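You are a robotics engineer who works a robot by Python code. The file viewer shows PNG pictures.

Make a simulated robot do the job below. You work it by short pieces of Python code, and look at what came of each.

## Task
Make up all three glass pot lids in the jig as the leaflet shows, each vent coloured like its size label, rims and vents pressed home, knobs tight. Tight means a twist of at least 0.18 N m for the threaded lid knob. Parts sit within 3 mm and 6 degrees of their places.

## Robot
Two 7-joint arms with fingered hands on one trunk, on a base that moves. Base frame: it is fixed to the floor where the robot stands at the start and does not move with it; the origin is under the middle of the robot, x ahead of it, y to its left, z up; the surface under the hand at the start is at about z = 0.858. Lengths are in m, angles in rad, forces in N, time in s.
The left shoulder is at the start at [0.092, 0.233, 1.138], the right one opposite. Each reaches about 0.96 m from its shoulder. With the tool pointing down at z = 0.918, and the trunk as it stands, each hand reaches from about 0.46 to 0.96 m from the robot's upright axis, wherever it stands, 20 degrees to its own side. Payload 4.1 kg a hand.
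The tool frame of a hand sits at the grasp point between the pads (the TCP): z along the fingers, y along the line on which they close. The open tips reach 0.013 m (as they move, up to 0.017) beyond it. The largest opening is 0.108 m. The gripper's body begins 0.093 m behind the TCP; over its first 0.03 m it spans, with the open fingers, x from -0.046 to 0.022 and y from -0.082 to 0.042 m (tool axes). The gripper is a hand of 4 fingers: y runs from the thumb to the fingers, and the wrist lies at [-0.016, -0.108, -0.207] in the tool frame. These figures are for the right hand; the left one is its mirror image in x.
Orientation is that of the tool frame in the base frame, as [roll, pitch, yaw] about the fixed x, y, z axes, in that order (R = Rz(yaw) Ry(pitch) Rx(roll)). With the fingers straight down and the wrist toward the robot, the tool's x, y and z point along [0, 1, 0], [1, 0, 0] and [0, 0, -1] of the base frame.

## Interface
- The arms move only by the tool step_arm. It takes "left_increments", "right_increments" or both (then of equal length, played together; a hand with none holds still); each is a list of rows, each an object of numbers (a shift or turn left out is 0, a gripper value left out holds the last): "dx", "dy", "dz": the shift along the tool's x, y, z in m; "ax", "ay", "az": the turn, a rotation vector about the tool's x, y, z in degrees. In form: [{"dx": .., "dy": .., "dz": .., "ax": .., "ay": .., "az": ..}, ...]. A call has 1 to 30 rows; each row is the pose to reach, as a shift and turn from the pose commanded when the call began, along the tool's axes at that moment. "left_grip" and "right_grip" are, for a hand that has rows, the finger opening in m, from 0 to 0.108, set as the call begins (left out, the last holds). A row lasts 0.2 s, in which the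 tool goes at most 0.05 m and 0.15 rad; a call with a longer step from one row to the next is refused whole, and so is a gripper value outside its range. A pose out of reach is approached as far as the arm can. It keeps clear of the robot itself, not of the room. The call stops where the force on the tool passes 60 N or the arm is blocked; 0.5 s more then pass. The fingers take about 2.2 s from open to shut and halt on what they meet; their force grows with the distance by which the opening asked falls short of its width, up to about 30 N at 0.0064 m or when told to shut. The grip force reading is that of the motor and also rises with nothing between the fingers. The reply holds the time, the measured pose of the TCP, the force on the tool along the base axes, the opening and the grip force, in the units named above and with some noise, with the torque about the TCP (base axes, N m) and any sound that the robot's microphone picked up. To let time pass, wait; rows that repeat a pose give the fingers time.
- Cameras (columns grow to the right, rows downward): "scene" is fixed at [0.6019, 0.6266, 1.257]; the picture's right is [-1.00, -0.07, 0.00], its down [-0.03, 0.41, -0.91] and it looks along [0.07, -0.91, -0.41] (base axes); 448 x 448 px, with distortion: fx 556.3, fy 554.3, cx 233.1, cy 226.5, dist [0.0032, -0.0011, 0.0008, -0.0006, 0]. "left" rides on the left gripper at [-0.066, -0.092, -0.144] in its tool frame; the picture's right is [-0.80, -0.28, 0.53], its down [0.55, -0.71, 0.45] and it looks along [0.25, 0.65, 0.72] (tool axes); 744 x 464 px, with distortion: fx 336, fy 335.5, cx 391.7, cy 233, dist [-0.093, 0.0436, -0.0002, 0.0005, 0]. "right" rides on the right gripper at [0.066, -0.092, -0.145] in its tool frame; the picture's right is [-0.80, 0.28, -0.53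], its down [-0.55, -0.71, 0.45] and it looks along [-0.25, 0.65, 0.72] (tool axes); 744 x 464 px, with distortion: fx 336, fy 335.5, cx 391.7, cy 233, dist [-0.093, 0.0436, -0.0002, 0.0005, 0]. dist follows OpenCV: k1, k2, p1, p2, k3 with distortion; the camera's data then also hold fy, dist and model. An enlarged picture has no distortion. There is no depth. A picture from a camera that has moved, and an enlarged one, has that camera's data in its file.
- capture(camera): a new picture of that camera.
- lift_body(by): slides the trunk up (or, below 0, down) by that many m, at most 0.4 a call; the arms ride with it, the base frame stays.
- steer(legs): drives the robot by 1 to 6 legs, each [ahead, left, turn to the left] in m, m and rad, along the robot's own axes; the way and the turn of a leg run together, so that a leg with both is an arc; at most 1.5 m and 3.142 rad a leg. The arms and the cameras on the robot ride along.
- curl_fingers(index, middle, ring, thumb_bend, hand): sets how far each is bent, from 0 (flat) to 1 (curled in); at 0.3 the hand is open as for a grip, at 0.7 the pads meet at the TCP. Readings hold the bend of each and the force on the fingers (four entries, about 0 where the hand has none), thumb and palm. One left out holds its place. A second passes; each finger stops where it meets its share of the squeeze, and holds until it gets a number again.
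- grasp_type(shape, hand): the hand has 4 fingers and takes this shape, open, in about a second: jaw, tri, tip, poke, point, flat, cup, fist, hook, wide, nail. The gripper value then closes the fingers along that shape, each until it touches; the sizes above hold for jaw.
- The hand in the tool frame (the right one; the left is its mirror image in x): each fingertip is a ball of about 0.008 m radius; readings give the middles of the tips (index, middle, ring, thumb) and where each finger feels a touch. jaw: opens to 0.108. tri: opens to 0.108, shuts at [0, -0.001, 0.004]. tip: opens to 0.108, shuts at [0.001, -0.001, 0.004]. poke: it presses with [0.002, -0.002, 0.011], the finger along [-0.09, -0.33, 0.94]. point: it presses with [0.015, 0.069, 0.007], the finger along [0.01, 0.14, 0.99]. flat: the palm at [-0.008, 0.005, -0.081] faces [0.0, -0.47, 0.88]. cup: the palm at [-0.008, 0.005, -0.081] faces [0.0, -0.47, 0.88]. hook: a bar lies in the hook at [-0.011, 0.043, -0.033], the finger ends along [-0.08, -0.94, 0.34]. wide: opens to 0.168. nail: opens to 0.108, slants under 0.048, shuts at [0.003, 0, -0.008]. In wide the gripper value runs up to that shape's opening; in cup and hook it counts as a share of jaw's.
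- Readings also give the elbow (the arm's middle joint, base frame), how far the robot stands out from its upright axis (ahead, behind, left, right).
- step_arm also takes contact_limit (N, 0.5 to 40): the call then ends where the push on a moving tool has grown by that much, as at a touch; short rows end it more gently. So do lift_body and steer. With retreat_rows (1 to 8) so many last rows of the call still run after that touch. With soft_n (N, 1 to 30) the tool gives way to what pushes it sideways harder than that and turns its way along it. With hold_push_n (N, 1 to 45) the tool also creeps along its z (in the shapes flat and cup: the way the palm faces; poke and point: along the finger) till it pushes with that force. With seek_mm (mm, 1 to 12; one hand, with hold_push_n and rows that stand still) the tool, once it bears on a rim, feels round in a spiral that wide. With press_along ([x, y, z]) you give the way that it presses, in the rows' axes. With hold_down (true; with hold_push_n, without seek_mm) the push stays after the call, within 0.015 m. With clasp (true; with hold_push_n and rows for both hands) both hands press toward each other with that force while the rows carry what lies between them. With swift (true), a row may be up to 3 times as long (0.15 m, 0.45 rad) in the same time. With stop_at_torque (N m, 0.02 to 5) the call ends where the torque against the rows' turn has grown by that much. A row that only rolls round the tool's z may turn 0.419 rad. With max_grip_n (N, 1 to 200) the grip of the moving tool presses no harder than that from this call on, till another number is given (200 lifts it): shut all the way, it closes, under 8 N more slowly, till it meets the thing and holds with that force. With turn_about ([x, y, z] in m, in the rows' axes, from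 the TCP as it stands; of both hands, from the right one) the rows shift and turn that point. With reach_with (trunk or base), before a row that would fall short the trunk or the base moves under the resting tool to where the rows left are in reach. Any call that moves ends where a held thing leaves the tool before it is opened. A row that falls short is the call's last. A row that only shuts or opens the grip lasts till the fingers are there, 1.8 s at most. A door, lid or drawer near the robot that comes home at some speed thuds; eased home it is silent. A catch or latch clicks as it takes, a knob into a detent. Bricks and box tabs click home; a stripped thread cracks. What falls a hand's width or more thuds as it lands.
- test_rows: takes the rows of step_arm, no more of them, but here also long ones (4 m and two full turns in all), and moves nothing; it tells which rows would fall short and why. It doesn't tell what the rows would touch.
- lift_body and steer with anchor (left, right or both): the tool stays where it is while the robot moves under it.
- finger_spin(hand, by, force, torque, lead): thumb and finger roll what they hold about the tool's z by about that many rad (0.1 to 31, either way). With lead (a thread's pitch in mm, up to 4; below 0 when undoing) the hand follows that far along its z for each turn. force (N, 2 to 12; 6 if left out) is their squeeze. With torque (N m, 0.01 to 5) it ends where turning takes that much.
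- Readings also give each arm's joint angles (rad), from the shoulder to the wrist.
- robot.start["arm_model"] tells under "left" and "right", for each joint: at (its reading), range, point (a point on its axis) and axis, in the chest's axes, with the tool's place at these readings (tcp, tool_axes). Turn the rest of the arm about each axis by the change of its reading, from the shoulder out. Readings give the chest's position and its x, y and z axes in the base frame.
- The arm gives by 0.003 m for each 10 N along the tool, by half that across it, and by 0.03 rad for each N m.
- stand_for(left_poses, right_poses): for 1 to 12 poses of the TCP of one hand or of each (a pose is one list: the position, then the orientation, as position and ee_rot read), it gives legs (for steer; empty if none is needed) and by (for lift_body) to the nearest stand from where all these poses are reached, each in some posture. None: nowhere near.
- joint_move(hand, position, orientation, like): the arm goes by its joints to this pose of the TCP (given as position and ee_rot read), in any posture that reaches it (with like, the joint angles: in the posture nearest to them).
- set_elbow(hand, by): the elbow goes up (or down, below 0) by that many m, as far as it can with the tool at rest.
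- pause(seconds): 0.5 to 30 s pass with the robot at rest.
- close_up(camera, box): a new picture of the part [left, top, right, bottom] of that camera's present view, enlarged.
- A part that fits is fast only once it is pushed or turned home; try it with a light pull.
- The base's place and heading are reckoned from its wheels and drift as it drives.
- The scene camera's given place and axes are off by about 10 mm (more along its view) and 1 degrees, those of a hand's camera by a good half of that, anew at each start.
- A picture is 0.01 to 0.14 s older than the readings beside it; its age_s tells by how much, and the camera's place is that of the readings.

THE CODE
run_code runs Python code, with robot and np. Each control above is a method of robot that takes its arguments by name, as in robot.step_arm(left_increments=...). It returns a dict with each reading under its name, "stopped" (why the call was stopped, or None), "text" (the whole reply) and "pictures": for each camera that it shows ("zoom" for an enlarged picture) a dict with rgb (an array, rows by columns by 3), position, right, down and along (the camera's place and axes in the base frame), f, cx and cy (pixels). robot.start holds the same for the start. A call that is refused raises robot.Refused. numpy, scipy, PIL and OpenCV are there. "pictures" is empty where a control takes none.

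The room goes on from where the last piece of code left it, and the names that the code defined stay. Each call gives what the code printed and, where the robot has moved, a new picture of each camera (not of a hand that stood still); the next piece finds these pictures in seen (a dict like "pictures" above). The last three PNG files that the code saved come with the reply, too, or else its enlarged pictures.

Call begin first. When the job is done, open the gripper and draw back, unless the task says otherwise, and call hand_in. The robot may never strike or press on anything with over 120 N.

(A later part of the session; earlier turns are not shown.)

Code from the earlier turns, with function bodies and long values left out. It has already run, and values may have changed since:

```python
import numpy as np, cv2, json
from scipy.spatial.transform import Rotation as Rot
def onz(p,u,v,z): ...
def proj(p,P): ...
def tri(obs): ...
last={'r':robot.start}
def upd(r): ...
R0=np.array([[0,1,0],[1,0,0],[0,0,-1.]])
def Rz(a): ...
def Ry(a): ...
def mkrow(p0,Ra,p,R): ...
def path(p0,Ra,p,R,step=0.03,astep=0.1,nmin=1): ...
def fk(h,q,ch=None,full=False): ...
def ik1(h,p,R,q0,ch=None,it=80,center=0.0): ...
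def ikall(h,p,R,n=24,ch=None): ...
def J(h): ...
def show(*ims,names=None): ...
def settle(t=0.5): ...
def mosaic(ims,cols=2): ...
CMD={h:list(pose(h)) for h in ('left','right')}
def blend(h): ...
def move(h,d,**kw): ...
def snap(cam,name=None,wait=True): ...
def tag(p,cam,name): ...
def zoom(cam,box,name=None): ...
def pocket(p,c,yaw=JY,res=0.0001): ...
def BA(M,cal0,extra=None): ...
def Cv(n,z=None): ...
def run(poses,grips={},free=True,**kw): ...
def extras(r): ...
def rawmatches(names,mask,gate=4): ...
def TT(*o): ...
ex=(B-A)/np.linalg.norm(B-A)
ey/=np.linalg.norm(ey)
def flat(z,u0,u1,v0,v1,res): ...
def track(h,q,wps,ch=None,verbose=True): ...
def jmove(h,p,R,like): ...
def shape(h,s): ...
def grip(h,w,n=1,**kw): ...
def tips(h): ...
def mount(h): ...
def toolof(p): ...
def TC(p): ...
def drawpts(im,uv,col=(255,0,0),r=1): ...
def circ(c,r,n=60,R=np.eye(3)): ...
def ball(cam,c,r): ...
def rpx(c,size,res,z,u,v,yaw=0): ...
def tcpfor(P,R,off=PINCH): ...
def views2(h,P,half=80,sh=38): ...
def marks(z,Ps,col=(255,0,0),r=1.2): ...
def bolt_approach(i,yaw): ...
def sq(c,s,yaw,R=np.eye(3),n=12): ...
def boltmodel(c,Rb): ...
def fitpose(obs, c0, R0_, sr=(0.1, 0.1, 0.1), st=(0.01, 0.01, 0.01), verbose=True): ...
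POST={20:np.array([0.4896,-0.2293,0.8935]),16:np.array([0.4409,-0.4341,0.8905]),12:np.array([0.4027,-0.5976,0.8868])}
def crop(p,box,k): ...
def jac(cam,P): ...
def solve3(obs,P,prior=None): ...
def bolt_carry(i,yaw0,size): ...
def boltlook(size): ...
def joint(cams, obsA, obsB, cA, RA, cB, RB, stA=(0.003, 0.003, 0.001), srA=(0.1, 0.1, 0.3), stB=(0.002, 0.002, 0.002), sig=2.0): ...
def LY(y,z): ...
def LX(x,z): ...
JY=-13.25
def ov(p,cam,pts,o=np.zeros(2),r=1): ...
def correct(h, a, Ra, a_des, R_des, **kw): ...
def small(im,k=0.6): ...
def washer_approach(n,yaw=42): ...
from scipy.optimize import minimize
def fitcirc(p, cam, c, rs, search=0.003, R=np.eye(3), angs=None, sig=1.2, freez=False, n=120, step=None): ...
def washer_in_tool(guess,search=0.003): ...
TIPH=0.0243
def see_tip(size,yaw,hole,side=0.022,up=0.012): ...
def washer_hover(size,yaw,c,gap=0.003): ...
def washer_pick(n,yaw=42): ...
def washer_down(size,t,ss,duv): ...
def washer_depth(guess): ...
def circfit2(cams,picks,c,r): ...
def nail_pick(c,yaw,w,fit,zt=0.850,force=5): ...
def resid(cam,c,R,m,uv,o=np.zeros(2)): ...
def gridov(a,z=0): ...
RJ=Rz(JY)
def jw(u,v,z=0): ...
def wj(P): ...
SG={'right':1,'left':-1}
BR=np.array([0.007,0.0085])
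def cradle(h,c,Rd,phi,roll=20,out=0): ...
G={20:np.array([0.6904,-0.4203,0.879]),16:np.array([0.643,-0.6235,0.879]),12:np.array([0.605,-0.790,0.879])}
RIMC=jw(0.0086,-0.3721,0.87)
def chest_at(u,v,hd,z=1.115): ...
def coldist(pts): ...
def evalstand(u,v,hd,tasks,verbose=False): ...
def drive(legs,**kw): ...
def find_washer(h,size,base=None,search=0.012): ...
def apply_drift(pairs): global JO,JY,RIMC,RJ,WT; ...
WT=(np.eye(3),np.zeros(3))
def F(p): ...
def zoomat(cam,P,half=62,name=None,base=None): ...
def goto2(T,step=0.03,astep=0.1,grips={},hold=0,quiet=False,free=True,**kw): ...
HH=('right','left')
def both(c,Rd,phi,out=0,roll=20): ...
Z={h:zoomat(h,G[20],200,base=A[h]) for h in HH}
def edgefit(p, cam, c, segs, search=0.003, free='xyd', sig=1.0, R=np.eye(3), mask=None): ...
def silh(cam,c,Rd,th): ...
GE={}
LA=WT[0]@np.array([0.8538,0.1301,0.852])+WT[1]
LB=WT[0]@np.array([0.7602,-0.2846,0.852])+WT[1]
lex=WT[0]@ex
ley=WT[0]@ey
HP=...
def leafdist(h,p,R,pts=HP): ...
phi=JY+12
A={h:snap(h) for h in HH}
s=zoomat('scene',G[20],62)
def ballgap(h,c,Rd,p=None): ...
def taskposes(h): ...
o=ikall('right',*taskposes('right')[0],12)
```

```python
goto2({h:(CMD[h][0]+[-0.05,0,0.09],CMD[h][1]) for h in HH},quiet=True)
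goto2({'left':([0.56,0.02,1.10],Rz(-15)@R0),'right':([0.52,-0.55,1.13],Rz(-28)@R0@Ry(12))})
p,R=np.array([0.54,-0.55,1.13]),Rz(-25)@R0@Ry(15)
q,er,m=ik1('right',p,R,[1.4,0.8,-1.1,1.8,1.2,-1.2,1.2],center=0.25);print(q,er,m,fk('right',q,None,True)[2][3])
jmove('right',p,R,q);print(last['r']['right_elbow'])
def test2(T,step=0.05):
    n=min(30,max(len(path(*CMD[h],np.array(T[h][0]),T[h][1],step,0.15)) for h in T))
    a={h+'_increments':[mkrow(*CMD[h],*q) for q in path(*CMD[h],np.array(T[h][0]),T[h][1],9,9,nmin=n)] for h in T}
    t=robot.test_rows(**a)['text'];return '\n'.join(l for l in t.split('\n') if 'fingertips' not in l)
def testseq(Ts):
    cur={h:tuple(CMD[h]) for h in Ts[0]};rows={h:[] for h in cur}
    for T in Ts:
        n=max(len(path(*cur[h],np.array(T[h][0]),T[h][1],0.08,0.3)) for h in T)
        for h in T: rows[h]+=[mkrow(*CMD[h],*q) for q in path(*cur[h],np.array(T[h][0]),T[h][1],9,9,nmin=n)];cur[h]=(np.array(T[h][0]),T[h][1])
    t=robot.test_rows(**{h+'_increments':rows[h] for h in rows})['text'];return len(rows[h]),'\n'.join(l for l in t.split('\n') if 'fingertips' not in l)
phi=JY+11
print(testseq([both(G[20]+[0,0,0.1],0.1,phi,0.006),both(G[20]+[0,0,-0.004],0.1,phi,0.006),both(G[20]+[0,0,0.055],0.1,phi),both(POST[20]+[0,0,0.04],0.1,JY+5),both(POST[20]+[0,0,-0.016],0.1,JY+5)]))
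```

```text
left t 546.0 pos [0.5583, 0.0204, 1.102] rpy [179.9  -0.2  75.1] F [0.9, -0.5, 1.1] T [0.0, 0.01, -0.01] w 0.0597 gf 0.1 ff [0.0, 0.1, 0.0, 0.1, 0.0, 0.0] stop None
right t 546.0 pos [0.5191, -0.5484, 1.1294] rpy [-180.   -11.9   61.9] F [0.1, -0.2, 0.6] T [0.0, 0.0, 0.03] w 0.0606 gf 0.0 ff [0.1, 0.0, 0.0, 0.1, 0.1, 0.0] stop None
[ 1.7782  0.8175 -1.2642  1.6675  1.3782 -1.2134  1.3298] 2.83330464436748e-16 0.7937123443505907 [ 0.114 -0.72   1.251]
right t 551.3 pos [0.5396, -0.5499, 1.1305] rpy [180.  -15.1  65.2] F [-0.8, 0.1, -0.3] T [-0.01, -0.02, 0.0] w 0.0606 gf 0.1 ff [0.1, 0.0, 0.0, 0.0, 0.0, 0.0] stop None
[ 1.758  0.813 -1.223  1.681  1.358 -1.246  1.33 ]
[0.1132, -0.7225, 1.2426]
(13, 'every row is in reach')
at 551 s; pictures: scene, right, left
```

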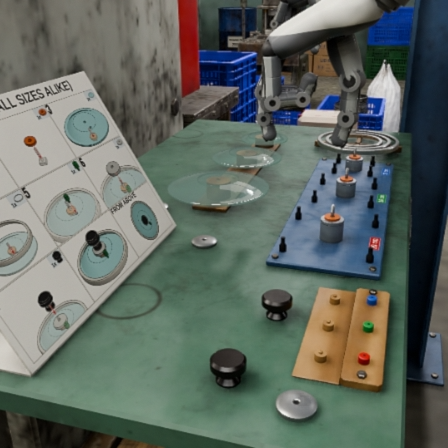

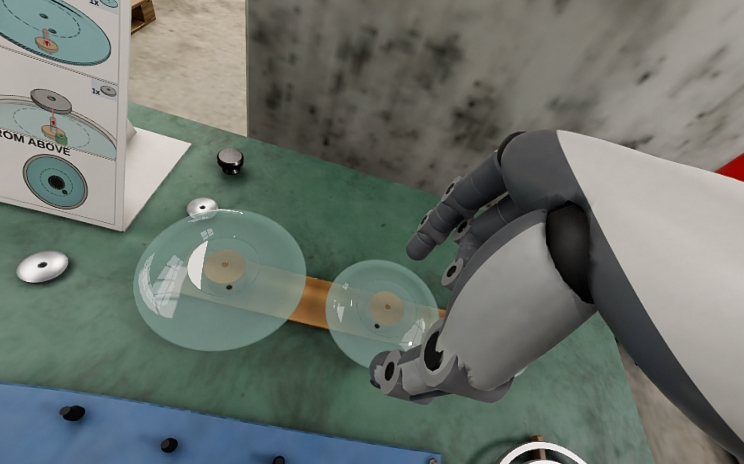

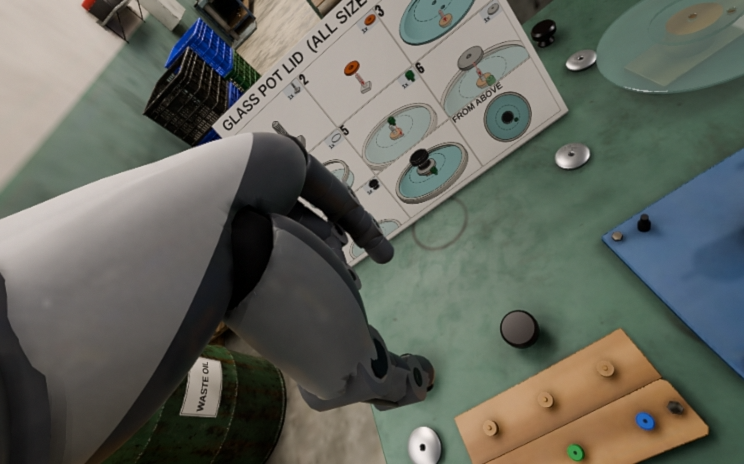

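```python
goto2(both(G[20]+[-0.05,0,0.14],0.1,phi,out=0.006),quiet=True)
goto2(both(G[20]+[0,0,0.05],0.1,phi,out=0.006),quiet=True)
goto2(both(G[20]+[0,0,0.014],0.1,phi,out=0.006),step=0.01,quiet=True)
def gaps(c,Rd,th=0.003,segs=None):
    A={h:snap(h,wait=(h=='right')) for h in HH};out={}
    for h in HH:
        cam=F(A[h]);cc,_,sc=edgefit(A[h],cam,c,segs(cam) if segs else silh(cam,c,Rd,th),free='xyd');off=CMD[h][0]-toolof(A[h])[0]
        out[h]=cc+off;print(h,cc+off,round(sc,2),'gap,height',ballgap(h,cc,Rd,A[h]).round(1).tolist())
    return out,A
GE,A=gaps(G[20],0.1)
def bothE(GE,dz,Rd,phi,out=0): return {h:cradle(h,GE[h]+[0,0,dz],Rd,phi,20,out) for h in HH}
assert all(np.linalg.norm(GE[h]-G[20])<0.005 for h in HH)
goto2(bothE(GE,-0.004,0.1,phi,0.005),step=0.004,contact_limit=2.5)
GE,A=gaps(G[20],0.1)
s=zoomat('scene',G[20],62);show(crop(s,(0,60,448,360),2))
```

```text
right [ 0.6898 -0.4223  0.8774] 0.96 gap,height [[6.3, 13.6], [7.3, 13.0]]
left [ 0.6873 -0.4229  0.8796] 0.96 gap,height [[5.8, 11.9], [4.9, 10.9]]
right t 559.6 pos [0.6859, -0.5278, 0.8784] rpy [-179.6  -19.9   85. ] F [0.1, 0.6, 0.1] T [-0.01, 0.02, 0.03] w 0.0606 gf 0.0 ff [0.1, 0.1, 0.0, 0.0, 0.0, 0.0] stop None
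left t 559.6 pos [0.693, -0.3163, 0.8789] rpy [-179.5   20.1   89.3] F [-0.4, -0.6, 0.1] T [0.02, 0.04, 0.02] w 0.0597 gf 0.0 ff [0.0, 0.0, 0.1, 0.1, 0.0, 0.0] stop None
right [ 0.6881 -0.4231  0.8774] 0.95 gap,height [[4.3, -4.1], [3.6, -4.6]]
left [ 0.6879 -0.4222  0.8792] 1.0 gap,height [[3.9, -3.0], [4.3, -4.0]]
at 560 s; pictures: scene, right, left, show0.png
```

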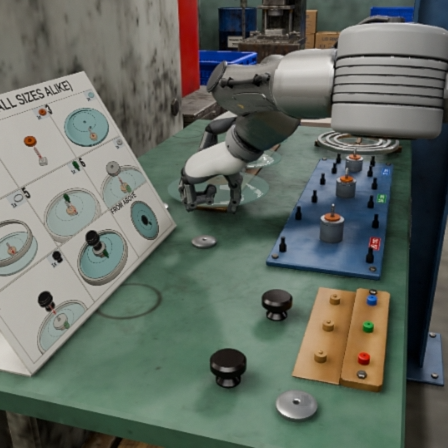

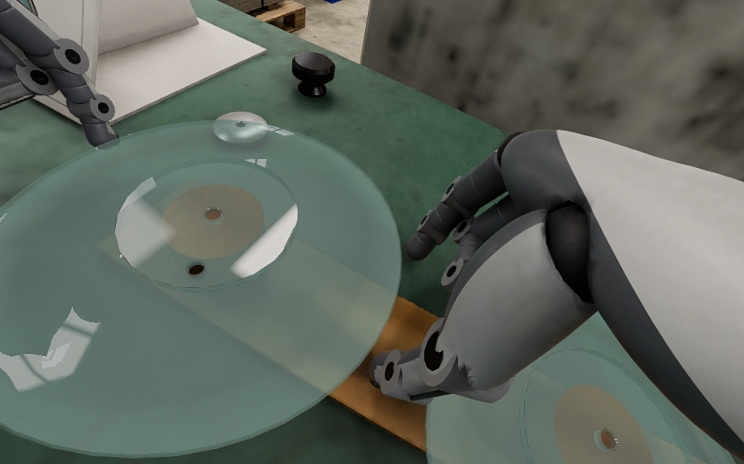

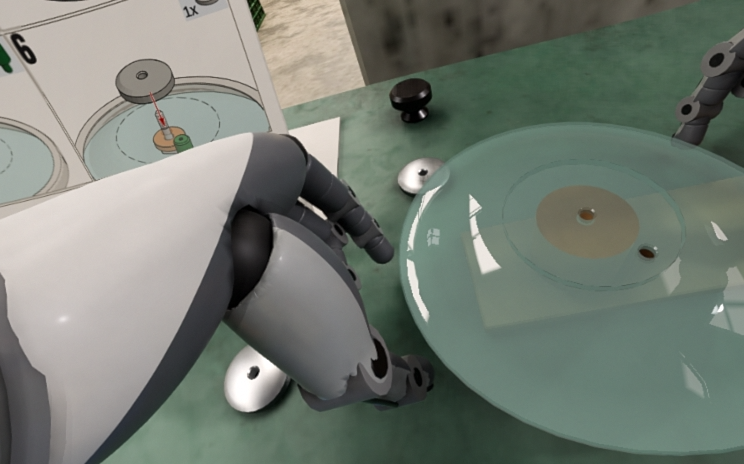

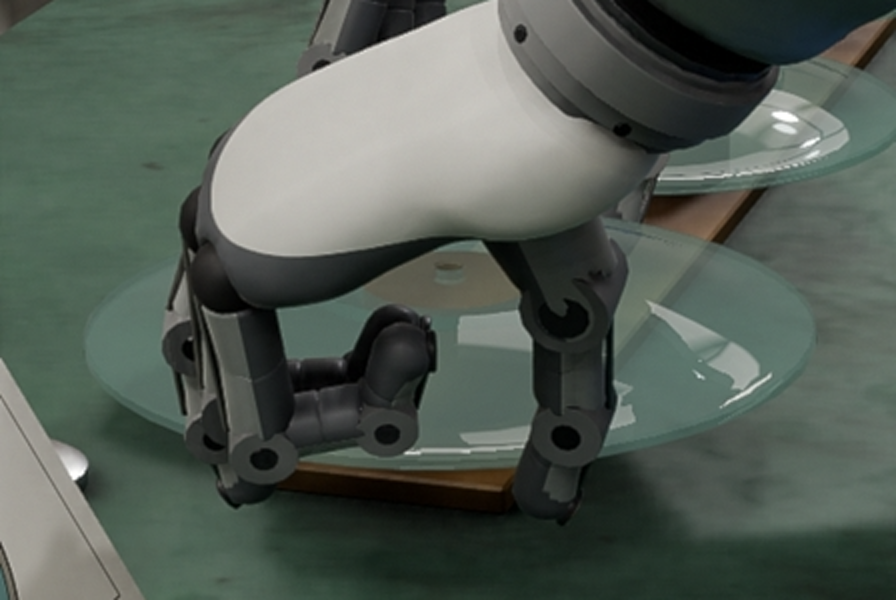

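```python
def inward(d,phi,**kw):
    n=Rz(phi)@[0,1,0]
    return goto2({h:(CMD[h][0]+SG[h]*n*d,CMD[h][1]) for h in HH},step=0.001,quiet=True,free=False,**kw)
def rep2():
    r=last['r']
    for h in HH:
        t=r.get(h+'_touch');t=None if t is None else [None if x is None else (np.array(x)*1000).round(1).tolist() for x in (t[0],t[3])]
        print('  ',h,'F',r.get(h+'_mean force',r[h+'_ft_force']),'ff',[r[h+'_finger forces'][k] for k in (0,4)],'tips',(tips(h)[[0,3]]*1000).round(1).tolist(),'touch',t)
tot=0
for d in (0.003,0.0015,0.0015,0.0015,0.0015,0.0015):
    inward(d,phi);tot+=d;settle(1.0);print(round(tot*1000,1));rep2()
    if max(abs(last['r'][h+'_mean force'][1]) for h in HH)>6.5: break
```

```text
3.0
   right F [0.05, -0.28, 0.27] ff [0.1, 0.1] tips [[0.5, 38.5, 4.5], [-4.5, -37.9, 3.9]] touch None
   left F [-0.03, -0.26, 0.05] ff [0.0, 0.1] tips [[-0.2, 37.1, 3.5], [4.0, -37.8, 3.5]] touch None
4.5
   right F [0.01, -0.09, 0.13] ff [0.0, 0.4] tips [[0.5, 38.5, 4.5], [-4.5, -37.9, 3.9]] touch [None, [4.0, -35.3, 2.8]]
   left F [0.11, -0.39, 0.09] ff [0.1, 0.0] tips [[-0.2, 37.1, 3.5], [4.0, -37.8, 3.5]] touch None
6.0
   right F [-0.11, -0.74, -0.45] ff [0.1, 0.8] tips [[0.5, 38.5, 4.5], [-3.6, -38.2, 3.4]] touch [None, [2.1, -35.4, 3.1]]
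   left F [0.37, 0.71, -0.39] ff [0.3, 0.1] tips [[-0.2, 38.3, 4.1], [4.0, -37.8, 3.5]] touch None
7.5
   right F [-0.69, -3.6, 0.08] ff [0.7, 1.8] tips [[0.4, 31.0, 4.1], [-2.1, -30.2, 2.0]] touch [[7.2, 30.6, -1.9], [4.9, -31.0, -1.5]]
   left F [0.34, 3.48, -0.11] ff [2.4, 0.2] tips [[1.7, 36.5, 4.2], [3.0, -36.2, 3.2]] touch [[-5.1, 34.8, 6.1], None]
9.0
   right F [-0.29, -3.58, 0.37] ff [0.9, 2.2] tips [[0.1, 35.9, 3.7], [-4.1, -36.9, 3.4]] touch [[5.4, 36.3, -0.9], [2.8, -37.3, -0.5]]
   left F [0.78, 3.76, -0.08] ff [2.1, 1.5] tips [[-0.1, 36.5, 3.7], [4.3, -36.9, 3.1]] touch [[-5.1, 35.0, 6.1], [-3.7, -34.9, 5.5]]
10.5
   right F [-0.75, -6.36, -0.29] ff [1.6, 4.7] tips [[0.1, 35.9, 3.7], [-3.7, -38.4, 3.2]] touch [[6.6, 34.9, -1.5], [2.9, -38.5, -0.8]]
   left F [0.43, 6.58, 0.05] ff [2.7, 3.8] tips [[0.7, 36.8, 4.1], [4.3, -36.9, 3.1]] touch [[-4.0, 35.8, 5.5], [-3.6, -34.7, 5.2]]
at 572 s; pictures: scene, right, left
```

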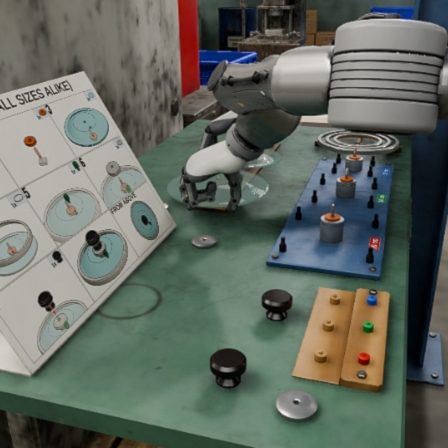

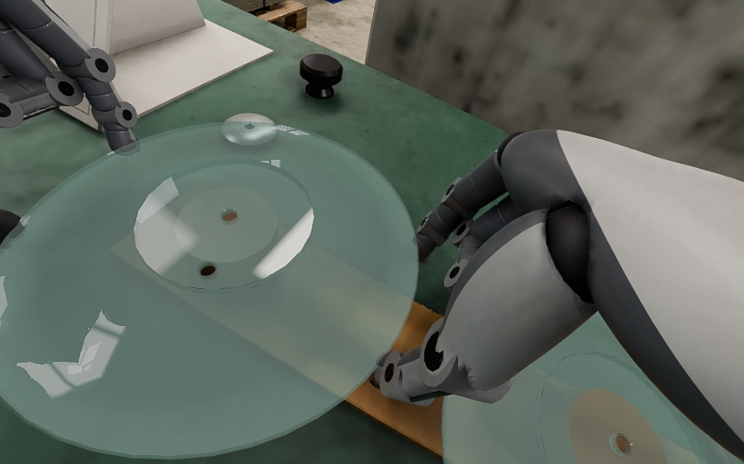

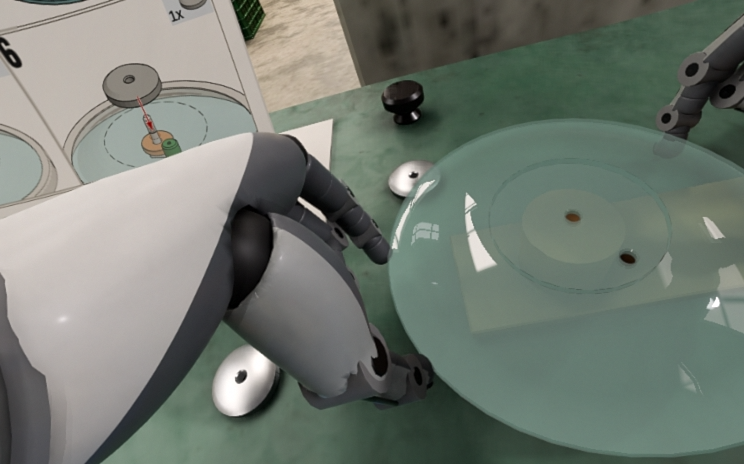

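```python
def glasspose(c,Rd,A=None,segs=None,search=0.003):
    A=A or {h:snap(h,wait=(h=='right')) for h in HH};out={}
    for h in HH:
        cam=F(A[h]);cc,RR,sc=edgefit(A[h],cam,c,segs(cam) if segs else silh(cam,c,Rd,0.003),free='xydt',search=search)
        out[h]=(cc,RR);print(h,cc,'tilt (jig u,v)',np.degrees(RJ.T@RR[:,2])[:2].round(1),round(sc,2))
    return out,A
GP,A=glasspose(G[20],0.1)
def balls_w(h):
    P,R=CMD[h];return P+tips(h)[[0,3]]@R.T
ims=[zoomat('left',balls_w('right')[0],45,base=A['left']),zoomat('right',balls_w('left')[0],45,base=A['right']),zoom('right',[330,200,500,420]),zoom('left',[320,200,490,420])]
s=zoomat('scene',G[20],62)
show(small(mosaic(ims),0.8),crop(s,(0,140,448,360),2))
```

```text
right [ 0.69   -0.4226  0.8775] tilt (jig u,v) [-1.3  1.6] 0.97
left [ 0.6896 -0.4248  0.8794] tilt (jig u,v) [-1.5  1.5] 0.99
at 572 s; pictures: scene, show0.png, show1.png
```

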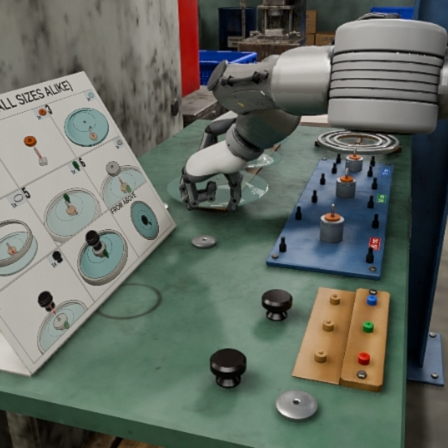

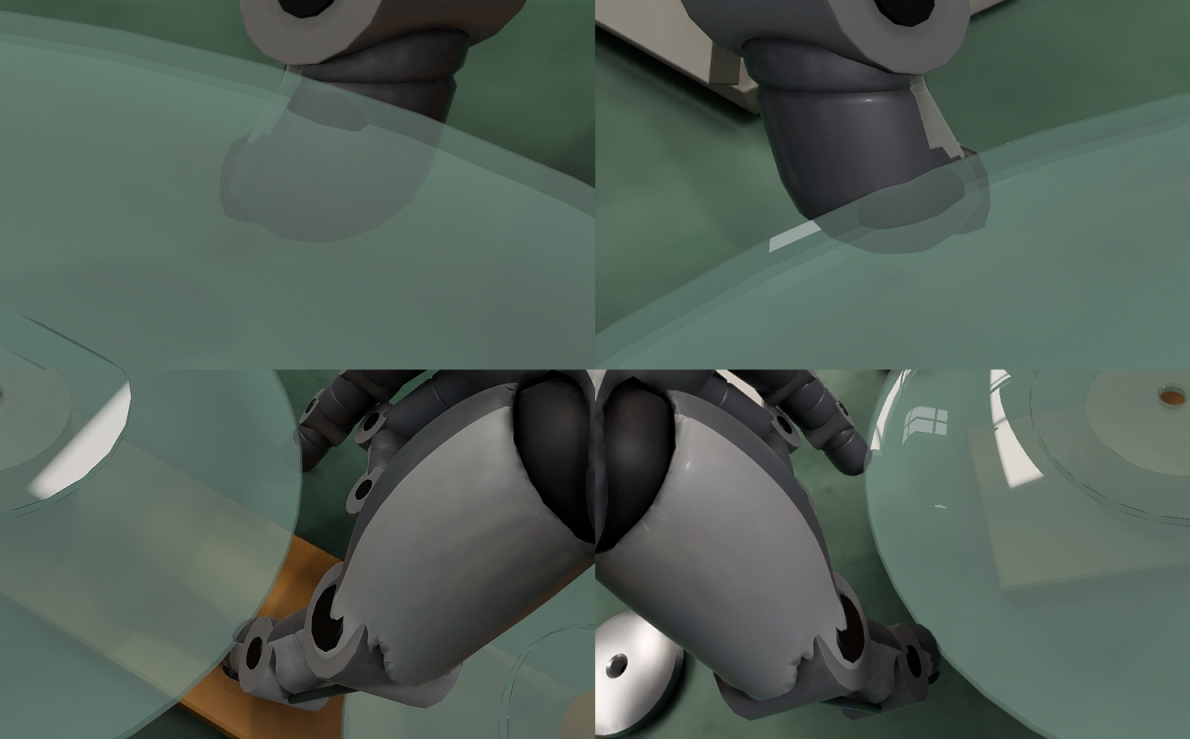

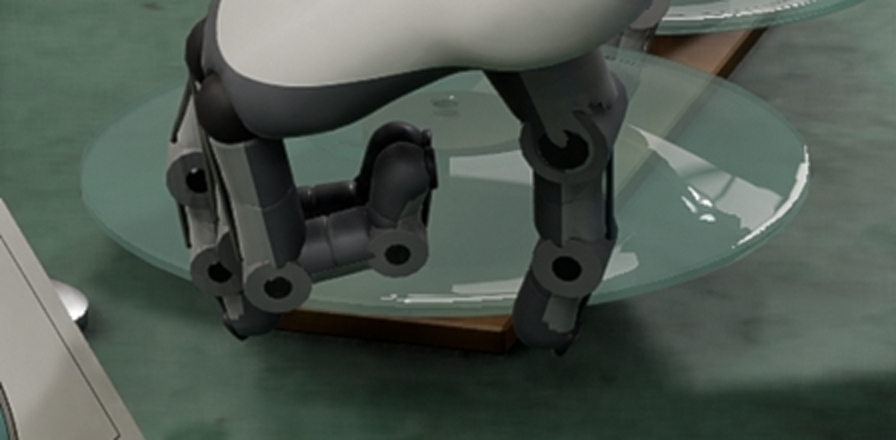

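```python
inward(-0.010,phi);settle()
for h in HH:
    r=upd(robot.curl_fingers(ring=0.95,hand=h));extras(r);print(h,r[h+'_shape'],r[h+'_bend'],(tips(h)*1000).round(1).tolist())
settle()
GP,A=glasspose(G[20],0.1)
for h in HH: print(h,ballgap(h,GP[h][0],0.1,A[h]).round(1).tolist(),(CMD[h][0]-toolof(A[h])[0])*1000)
```

```text
right fingers [0.48, 0.93, 0.95, 0.45] [[-0.7, 37.7, 4.4], [-10.3, -3.3, -51.4], [-26.8, -16.3, -59.5], [-3.7, -38.4, 3.2]]
left fingers [0.48, 0.93, 0.95, 0.46] [[-0.7, 38.5, 3.4], [9.3, -4.8, -50.7], [26.8, -16.2, -58.0], [3.5, -37.8, 2.8]]
right [ 0.6907 -0.4236  0.8767] tilt (jig u,v) [-0.1 -0.1] 0.99
left [ 0.69   -0.4231  0.878 ] tilt (jig u,v) [-0.4 -0. ] 0.98
right [[3.9, -4.4], [4.1, -3.7]] [0.3552 0.6819 0.6956]
left [[4.0, -2.2], [5.0, -2.6]] [-0.8944 -0.1714  0.6955]
at 578 s; pictures: scene, right, left
```

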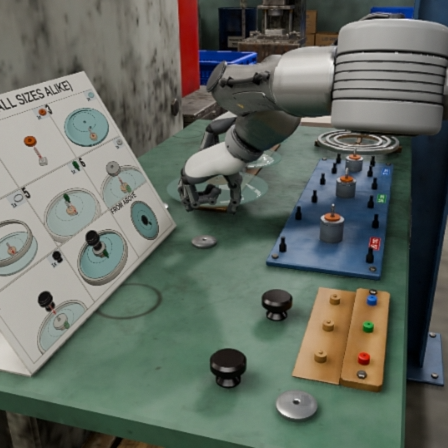

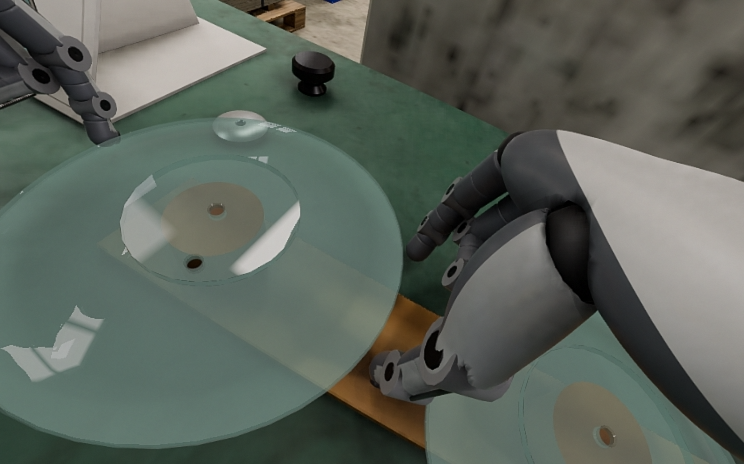

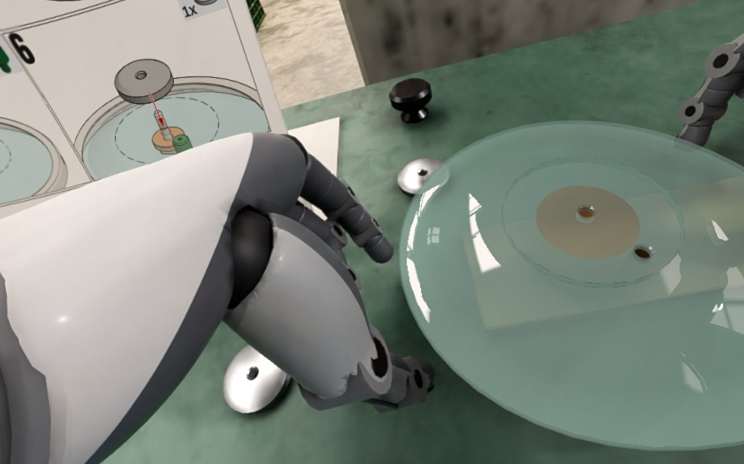

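```python
goto2({'left':(CMD['left'][0]+[0.0008,0,-0.004],CMD['left'][1]),'right':(CMD['right'][0]+[0.0008,0,-0.001],CMD['right'][1])},step=0.002,quiet=True,free=False)
def squeeze(phi,steps,target):
    tot=0;n=Rz(phi)@[0,1,0]
    for d in steps:
        inward(d,phi);tot+=d;settle(1.0);f=(np.array(last['r']['left_mean force'])-last['r']['right_mean force'])@n/2
        print(round(tot*1000,1),'squeeze',round(f,1))
        if f>target: break
    rep2();return tot
sq_=squeeze(phi,(0.004,0.002,0.0015,0.0015,0.0015,0.001,0.001),6.5)
GP,A=glasspose(G[20],0.1)
```

```text
4.0 squeeze -0.0
6.0 squeeze 0.5
7.5 squeeze 1.9
9.0 squeeze 4.1
10.5 squeeze 5.1
11.5 squeeze 6.9
   right F [-0.68, -6.7, 0.06] ff [1.9, 4.7] tips [[-0.7, 37.7, 4.3], [-3.3, -38.7, 2.4]] touch [[5.5, 35.4, 1.1], [2.6, -38.9, 0.4]]
   left F [0.58, 7.06, 0.15] ff [3.2, 3.5] tips [[0.6, 39.1, 4.0], [3.7, -39.4, 3.3]] touch [[-4.9, 38.4, 1.1], [-1.6, -37.8, 0.4]]
right [ 0.6912 -0.4214  0.877 ] tilt (jig u,v) [0.1 0.2] 0.96
left [ 0.69   -0.4233  0.8789] tilt (jig u,v) [-0.   0.2] 1.01
at 590 s; pictures: scene, right, left
```

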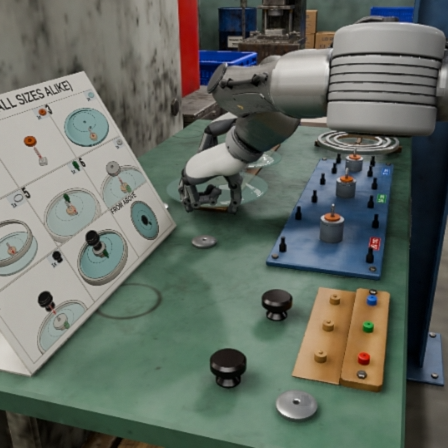

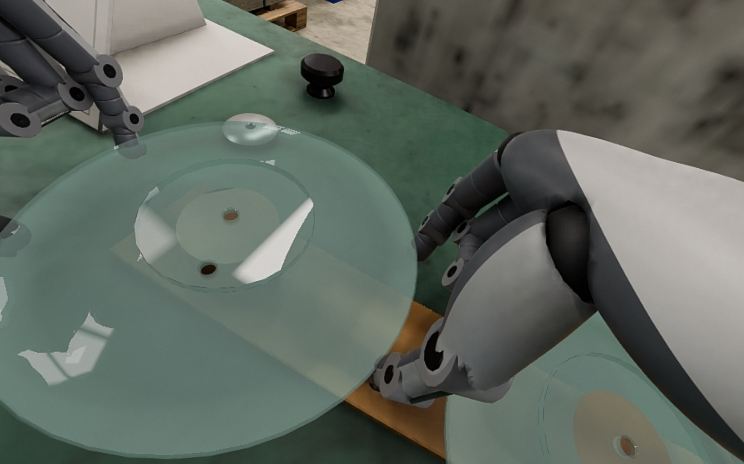

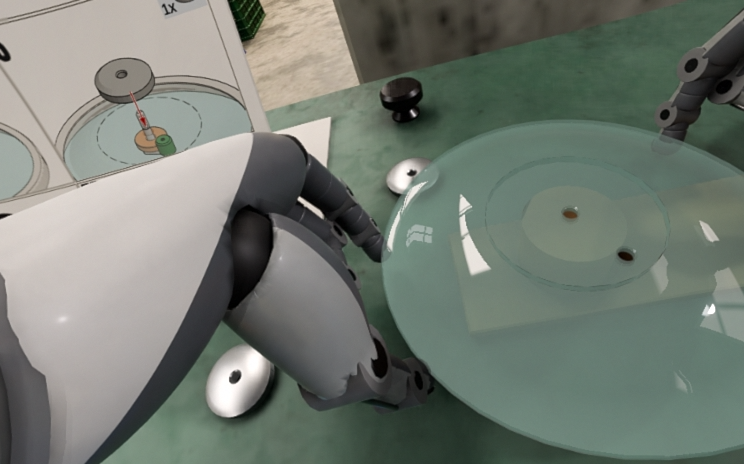

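```python
OBJ={'c':(GP['right'][0]+GP['left'][0])/2}
def carry(d=(0,0,0),rot=(0,0,0),step=0.008,astep=0.03,ease=True,**kw):
    # rigid motion of both hands about the held thing's centre; rot is a rotation vector in degrees
    d=np.array(d,float);rv=np.radians(rot);c=OBJ['c'].copy();S={h:(CMD[h][0].copy(),CMD[h][1].copy()) for h in HH}
    n=int(max(1,np.ceil(np.linalg.norm(d)/step),np.ceil(np.linalg.norm(rv)/astep)))
    ts=np.arange(1,n+1)/n
    if ease and n>3: ts=0.5*ts+0.5*(1-np.cos(np.pi*ts))/2
    for k in range(0,n,30):
        P={h:[] for h in HH}
        for t in ts[k:k+30]:
            Rr=Rot.from_rotvec(rv*t).as_matrix()
            for h in HH: P[h].append((c+d*t+Rr@(S[h][0]-c),Rr@S[h][1]))
        r=run(P,free=False,**kw)
        if r['stopped'] or 'out of reach' in r['text']:
            OBJ['c']=c+np.mean([CMD[h][0]-S[h][0] for h in HH],0);return r
    OBJ['c']=c+d;return r
carry([0,0,0.006],step=0.0015);settle(1.5);rep2()
GP,A=glasspose(OBJ['c'],0.1)
settle(3);rep2()
```

```text
right F [-0.92, -7.01, -1.32] ff [1.8, 5.0] tips [[-0.7, 37.7, 4.3], [-3.3, -38.7, 2.4]] touch [[4.4, 36.0, 1.0], [2.2, -39.7, -0.4]]
   left F [1.05, 7.0, -1.42] ff [3.7, 3.1] tips [[0.6, 39.1, 4.0], [3.7, -39.4, 3.3]] touch [[-5.0, 38.6, 0.6], [-2.1, -37.4, 0.2]]
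right [ 0.6912 -0.4214  0.8828] tilt (jig u,v) [0.2 0.3] 0.94
left [ 0.6907 -0.4232  0.8837] tilt (jig u,v) [0.1 0.7] 1.0
   right F [-0.96, -7.06, -1.44] ff [1.9, 5.0] tips [[-0.7, 37.7, 4.3], [-3.3, -38.7, 2.4]] touch [[4.9, 36.2, 1.0], [1.7, -40.2, -0.3]]
   left F [1.11, 6.86, -1.67] ff [3.8, 3.0] tips [[0.6, 39.1, 4.0], [3.7, -39.4, 3.3]] touch [[-5.4, 39.2, 1.8], [-2.1, -36.8, 0.4]]
at 596 s; pictures: scene, right, left
```

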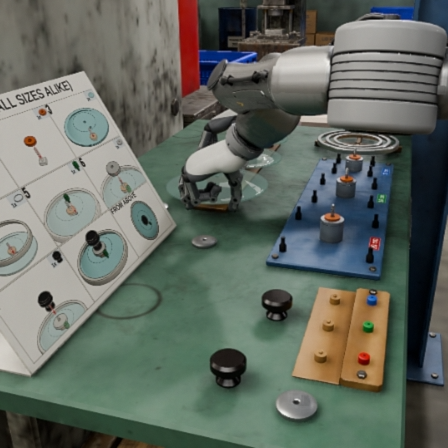

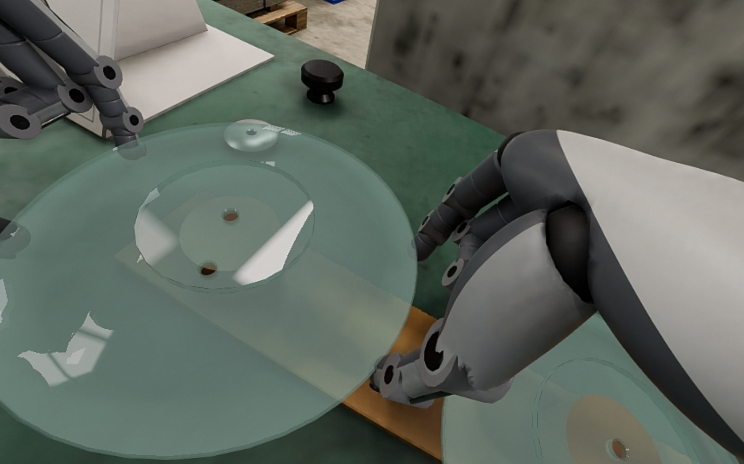

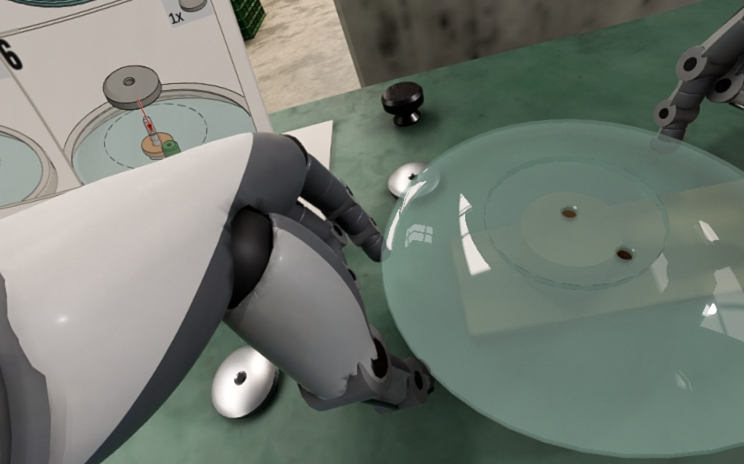

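```python
def ventaz(A,c,az0,ztop=0.0188):
    out=[]
    for h in A:
        cam=F(A[h]);g=c+[0,0,ztop]
        hc,s1=fitcirc(A[h],cam,g,[(0.0042,0)],0.004,sig=0.7,n=30)
        g2=hc+Rz(JY+az0)@[0.031,0,0];vc,s2=fitcirc(A[h],cam,g2,[(0.0038,0)],0.006,sig=0.7,n=30)
        d=vc-hc;out.append(np.degrees(np.arctan2(d[1],d[0]))-JY);print(h,hc,np.linalg.norm(d).round(4),round(out[-1],1),round(s1,2),round(s2,2))
    return np.mean(out)
az=ventaz(A,OBJ['c'],-150)
turn=float(np.clip(-140-az,-8,5));print('turn',turn)
c1=OBJ['c']+[0,0,0.052];c3=np.r_[POST[20][:2],c1[2]]
def rigid(c2,ang): return {h:(c2+Rz(ang)@(CMD[h][0]-OBJ['c']),Rz(ang)@CMD[h][1]) for h in HH}
print(testseq([rigid(c1,0),rigid(c1+RJ@[-0.08,0.02,0],0),rigid(c3,turn),rigid(c3-[0,0,0.052],turn)]))
carry([0,0,0.052],step=0.005);settle();rep2()
carry(RJ@[-0.08,0.02,0],step=0.006);settle();rep2()
```

```text
right [ 0.6905 -0.4221  0.9028] 0.0305 -155.0 0.8 1.07
left [ 0.6906 -0.4215  0.9028] 0.0305 -153.7 0.88 1.06
turn 5.0
(7, 'every row is in reach')
   right F [-0.95, -7.61, -1.46] ff [2.4, 5.1] tips [[-0.7, 37.7, 4.3], [-4.6, -40.4, 3.2]] touch [[3.6, 35.1, 0.9], [2.2, -38.6, 0.0]]
   left F [0.96, 7.55, -1.63] ff [3.9, 3.6] tips [[0.6, 39.1, 4.0], [3.7, -39.4, 3.3]] touch [[-5.2, 38.1, 0.8], [-1.7, -37.7, -1.4]]
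   right F [-0.76, -6.61, -1.6] ff [2.3, 4.6] tips [[-0.7, 37.7, 4.3], [-4.6, -40.4, 3.2]] touch [[4.2, 36.8, 0.8], [1.5, -38.8, -0.3]]
   left F [1.23, 6.51, -1.96] ff [3.9, 3.0] tips [[0.9, 40.4, 3.7], [3.7, -39.4, 3.3]] touch [[-4.3, 38.7, 0.1], [-1.7, -38.2, -0.6]]
at 603 s; pictures: scene, right, left
```

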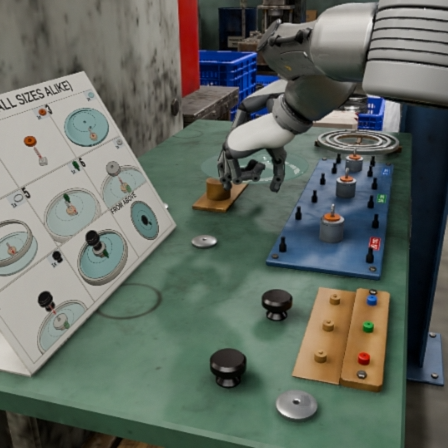

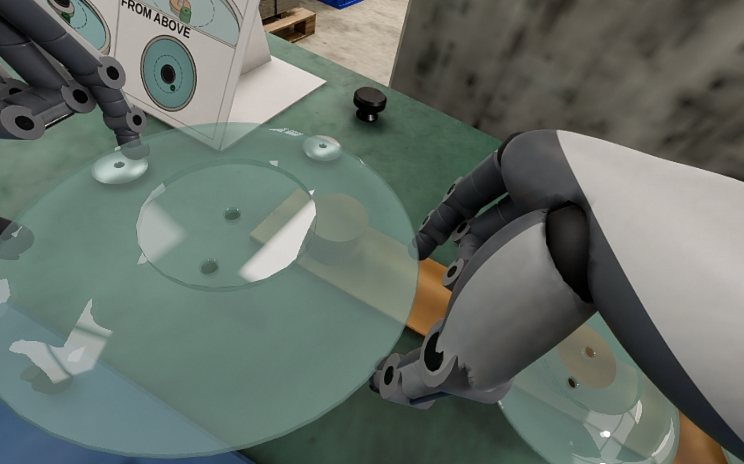

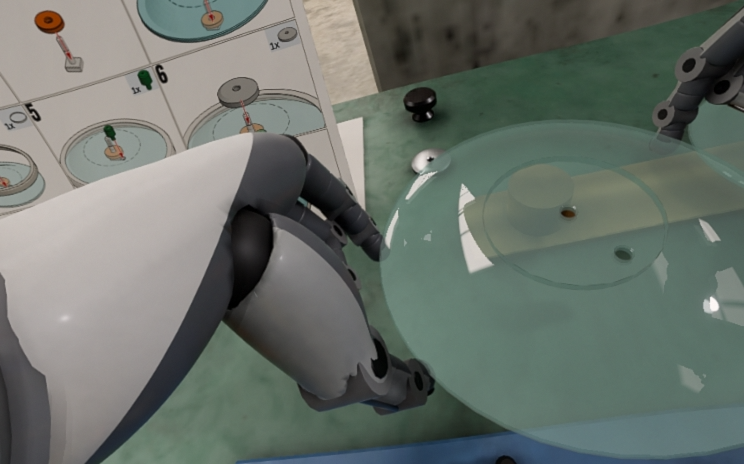

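```python
d=np.r_[POST[20][:2]-OBJ['c'][:2],0]
carry(d/2,step=0.007);settle();rep2();carry(d/2,step=0.007);settle();rep2()
tipz=POST[20][2]+TIPH
carry([0,0,tipz+0.006-0.0148-OBJ['c'][2]],step=0.003,contact_limit=3)
GP,A=glasspose(OBJ['c'],0.1)
def holeviews(size,A=None):
    A=A or {h:snap(h,wait=(h=='right')) for h in HH};P=POST[size]+[0,0,TIPH+0.003]
    return {h:crop(zoomat(h,P,62,base=A[h]),(172,31,572,431),2) for h in HH}
Z=holeviews(20,A)
show(mosaic([Z['left'],Z['right']]))
```

```text
right F [-0.92, -7.44, -1.38] ff [2.8, 5.2] tips [[-1.3, 39.3, 4.3], [-4.6, -40.4, 3.2]] touch [[4.7, 37.8, -0.2], [2.2, -39.8, -1.7]]
   left F [1.24, 7.87, -1.97] ff [4.4, 3.6] tips [[0.9, 40.4, 3.7], [3.9, -40.2, 3.2]] touch [[-3.5, 39.0, 0.3], [-2.5, -37.8, -2.0]]
   right F [-0.86, -6.34, -1.31] ff [2.4, 4.6] tips [[-1.3, 39.3, 4.3], [-4.6, -40.4, 3.2]] touch [[4.3, 37.1, 0.1], [1.7, -39.9, -0.8]]
   left F [1.59, 6.16, -1.88] ff [4.5, 2.5] tips [[0.9, 40.4, 3.7], [3.9, -40.2, 3.2]] touch [[-3.6, 40.2, 0.0], [-1.6, -37.5, -2.4]]
right [ 0.4902 -0.2305  0.911 ] tilt (jig u,v) [0.4 0.3] 0.71
left [ 0.4887 -0.231   0.9117] tilt (jig u,v) [1.6 0. ] 0.83
at 613 s; pictures: scene, right, left, show0.png
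```

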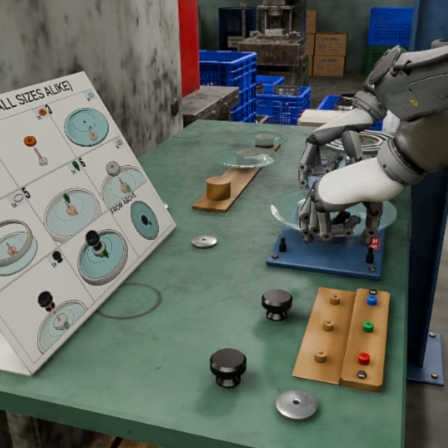

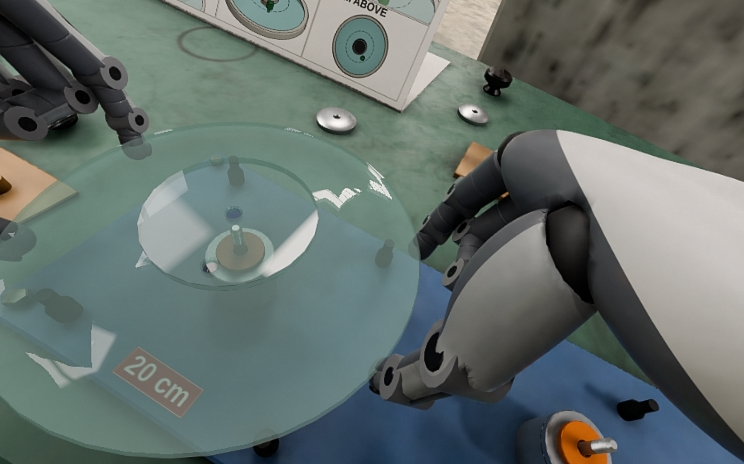

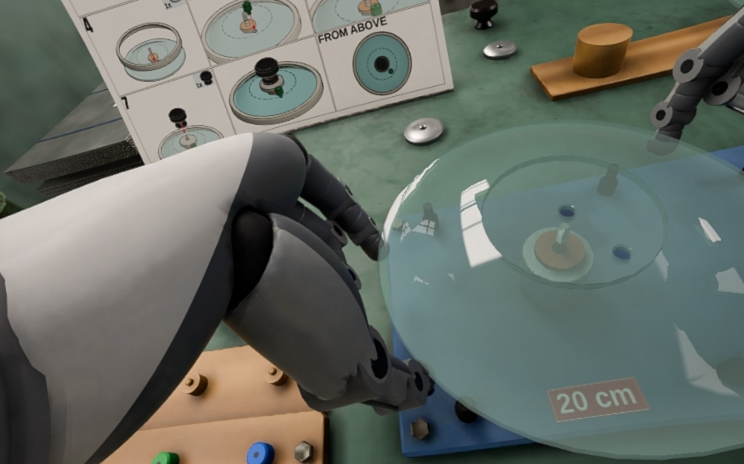

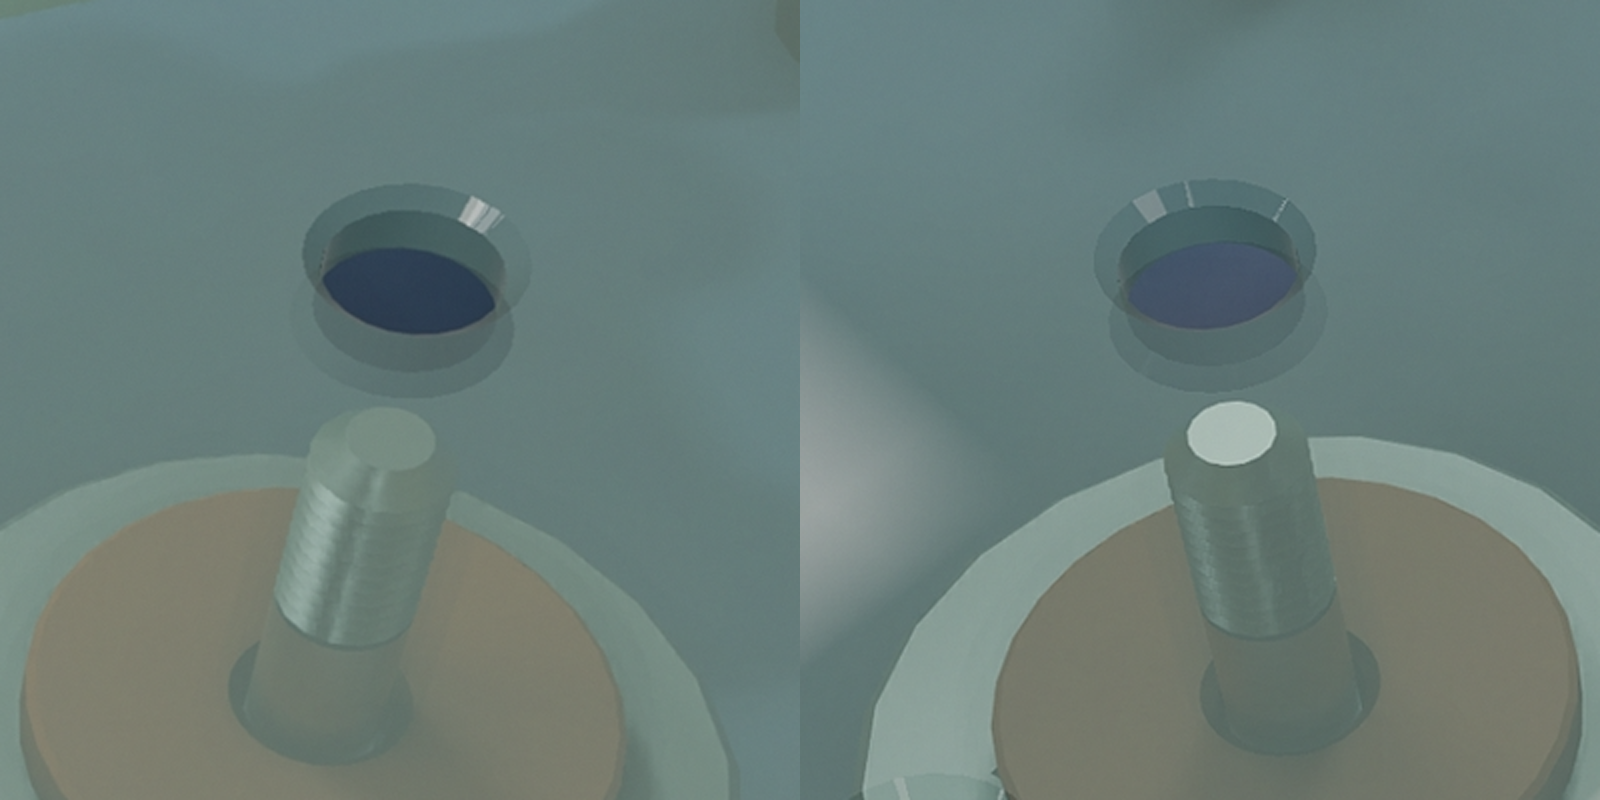

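```python
def offs(Z,pa,pb,P):
    return solve3([(F(Z[h]),np.array(pa[h],float)-pb[h]) for h in pa],P)
tip=POST[20]+[0,0,TIPH]
print('thickness',offs(Z,dict(left=(417,258),right=(405,254)),dict(left=(402,322),right=(417,317)),tip+[0,0,0.008]))
d=offs(Z,dict(left=(402,322),right=(417,317)),dict(left=(392,439),right=(431,433)),tip+[0,0,0.003])
carry([-d[0],-d[1],-d[2]+0.0015],step=0.001);settle()
Z=holeviews(20)
show(small(mosaic([Z['left'],Z['right']]),0.75))
```

```text
d [ 0.15 -0.    4.08] res [ 0.  0.  0. -0.]
thickness [ 0.0002 -0.      0.0041]
  d [1.03 0.14 7.  ] res [ 0.02  0.05  0.02 -0.05]
at 616 s; pictures: scene, right, left, show0.png
```

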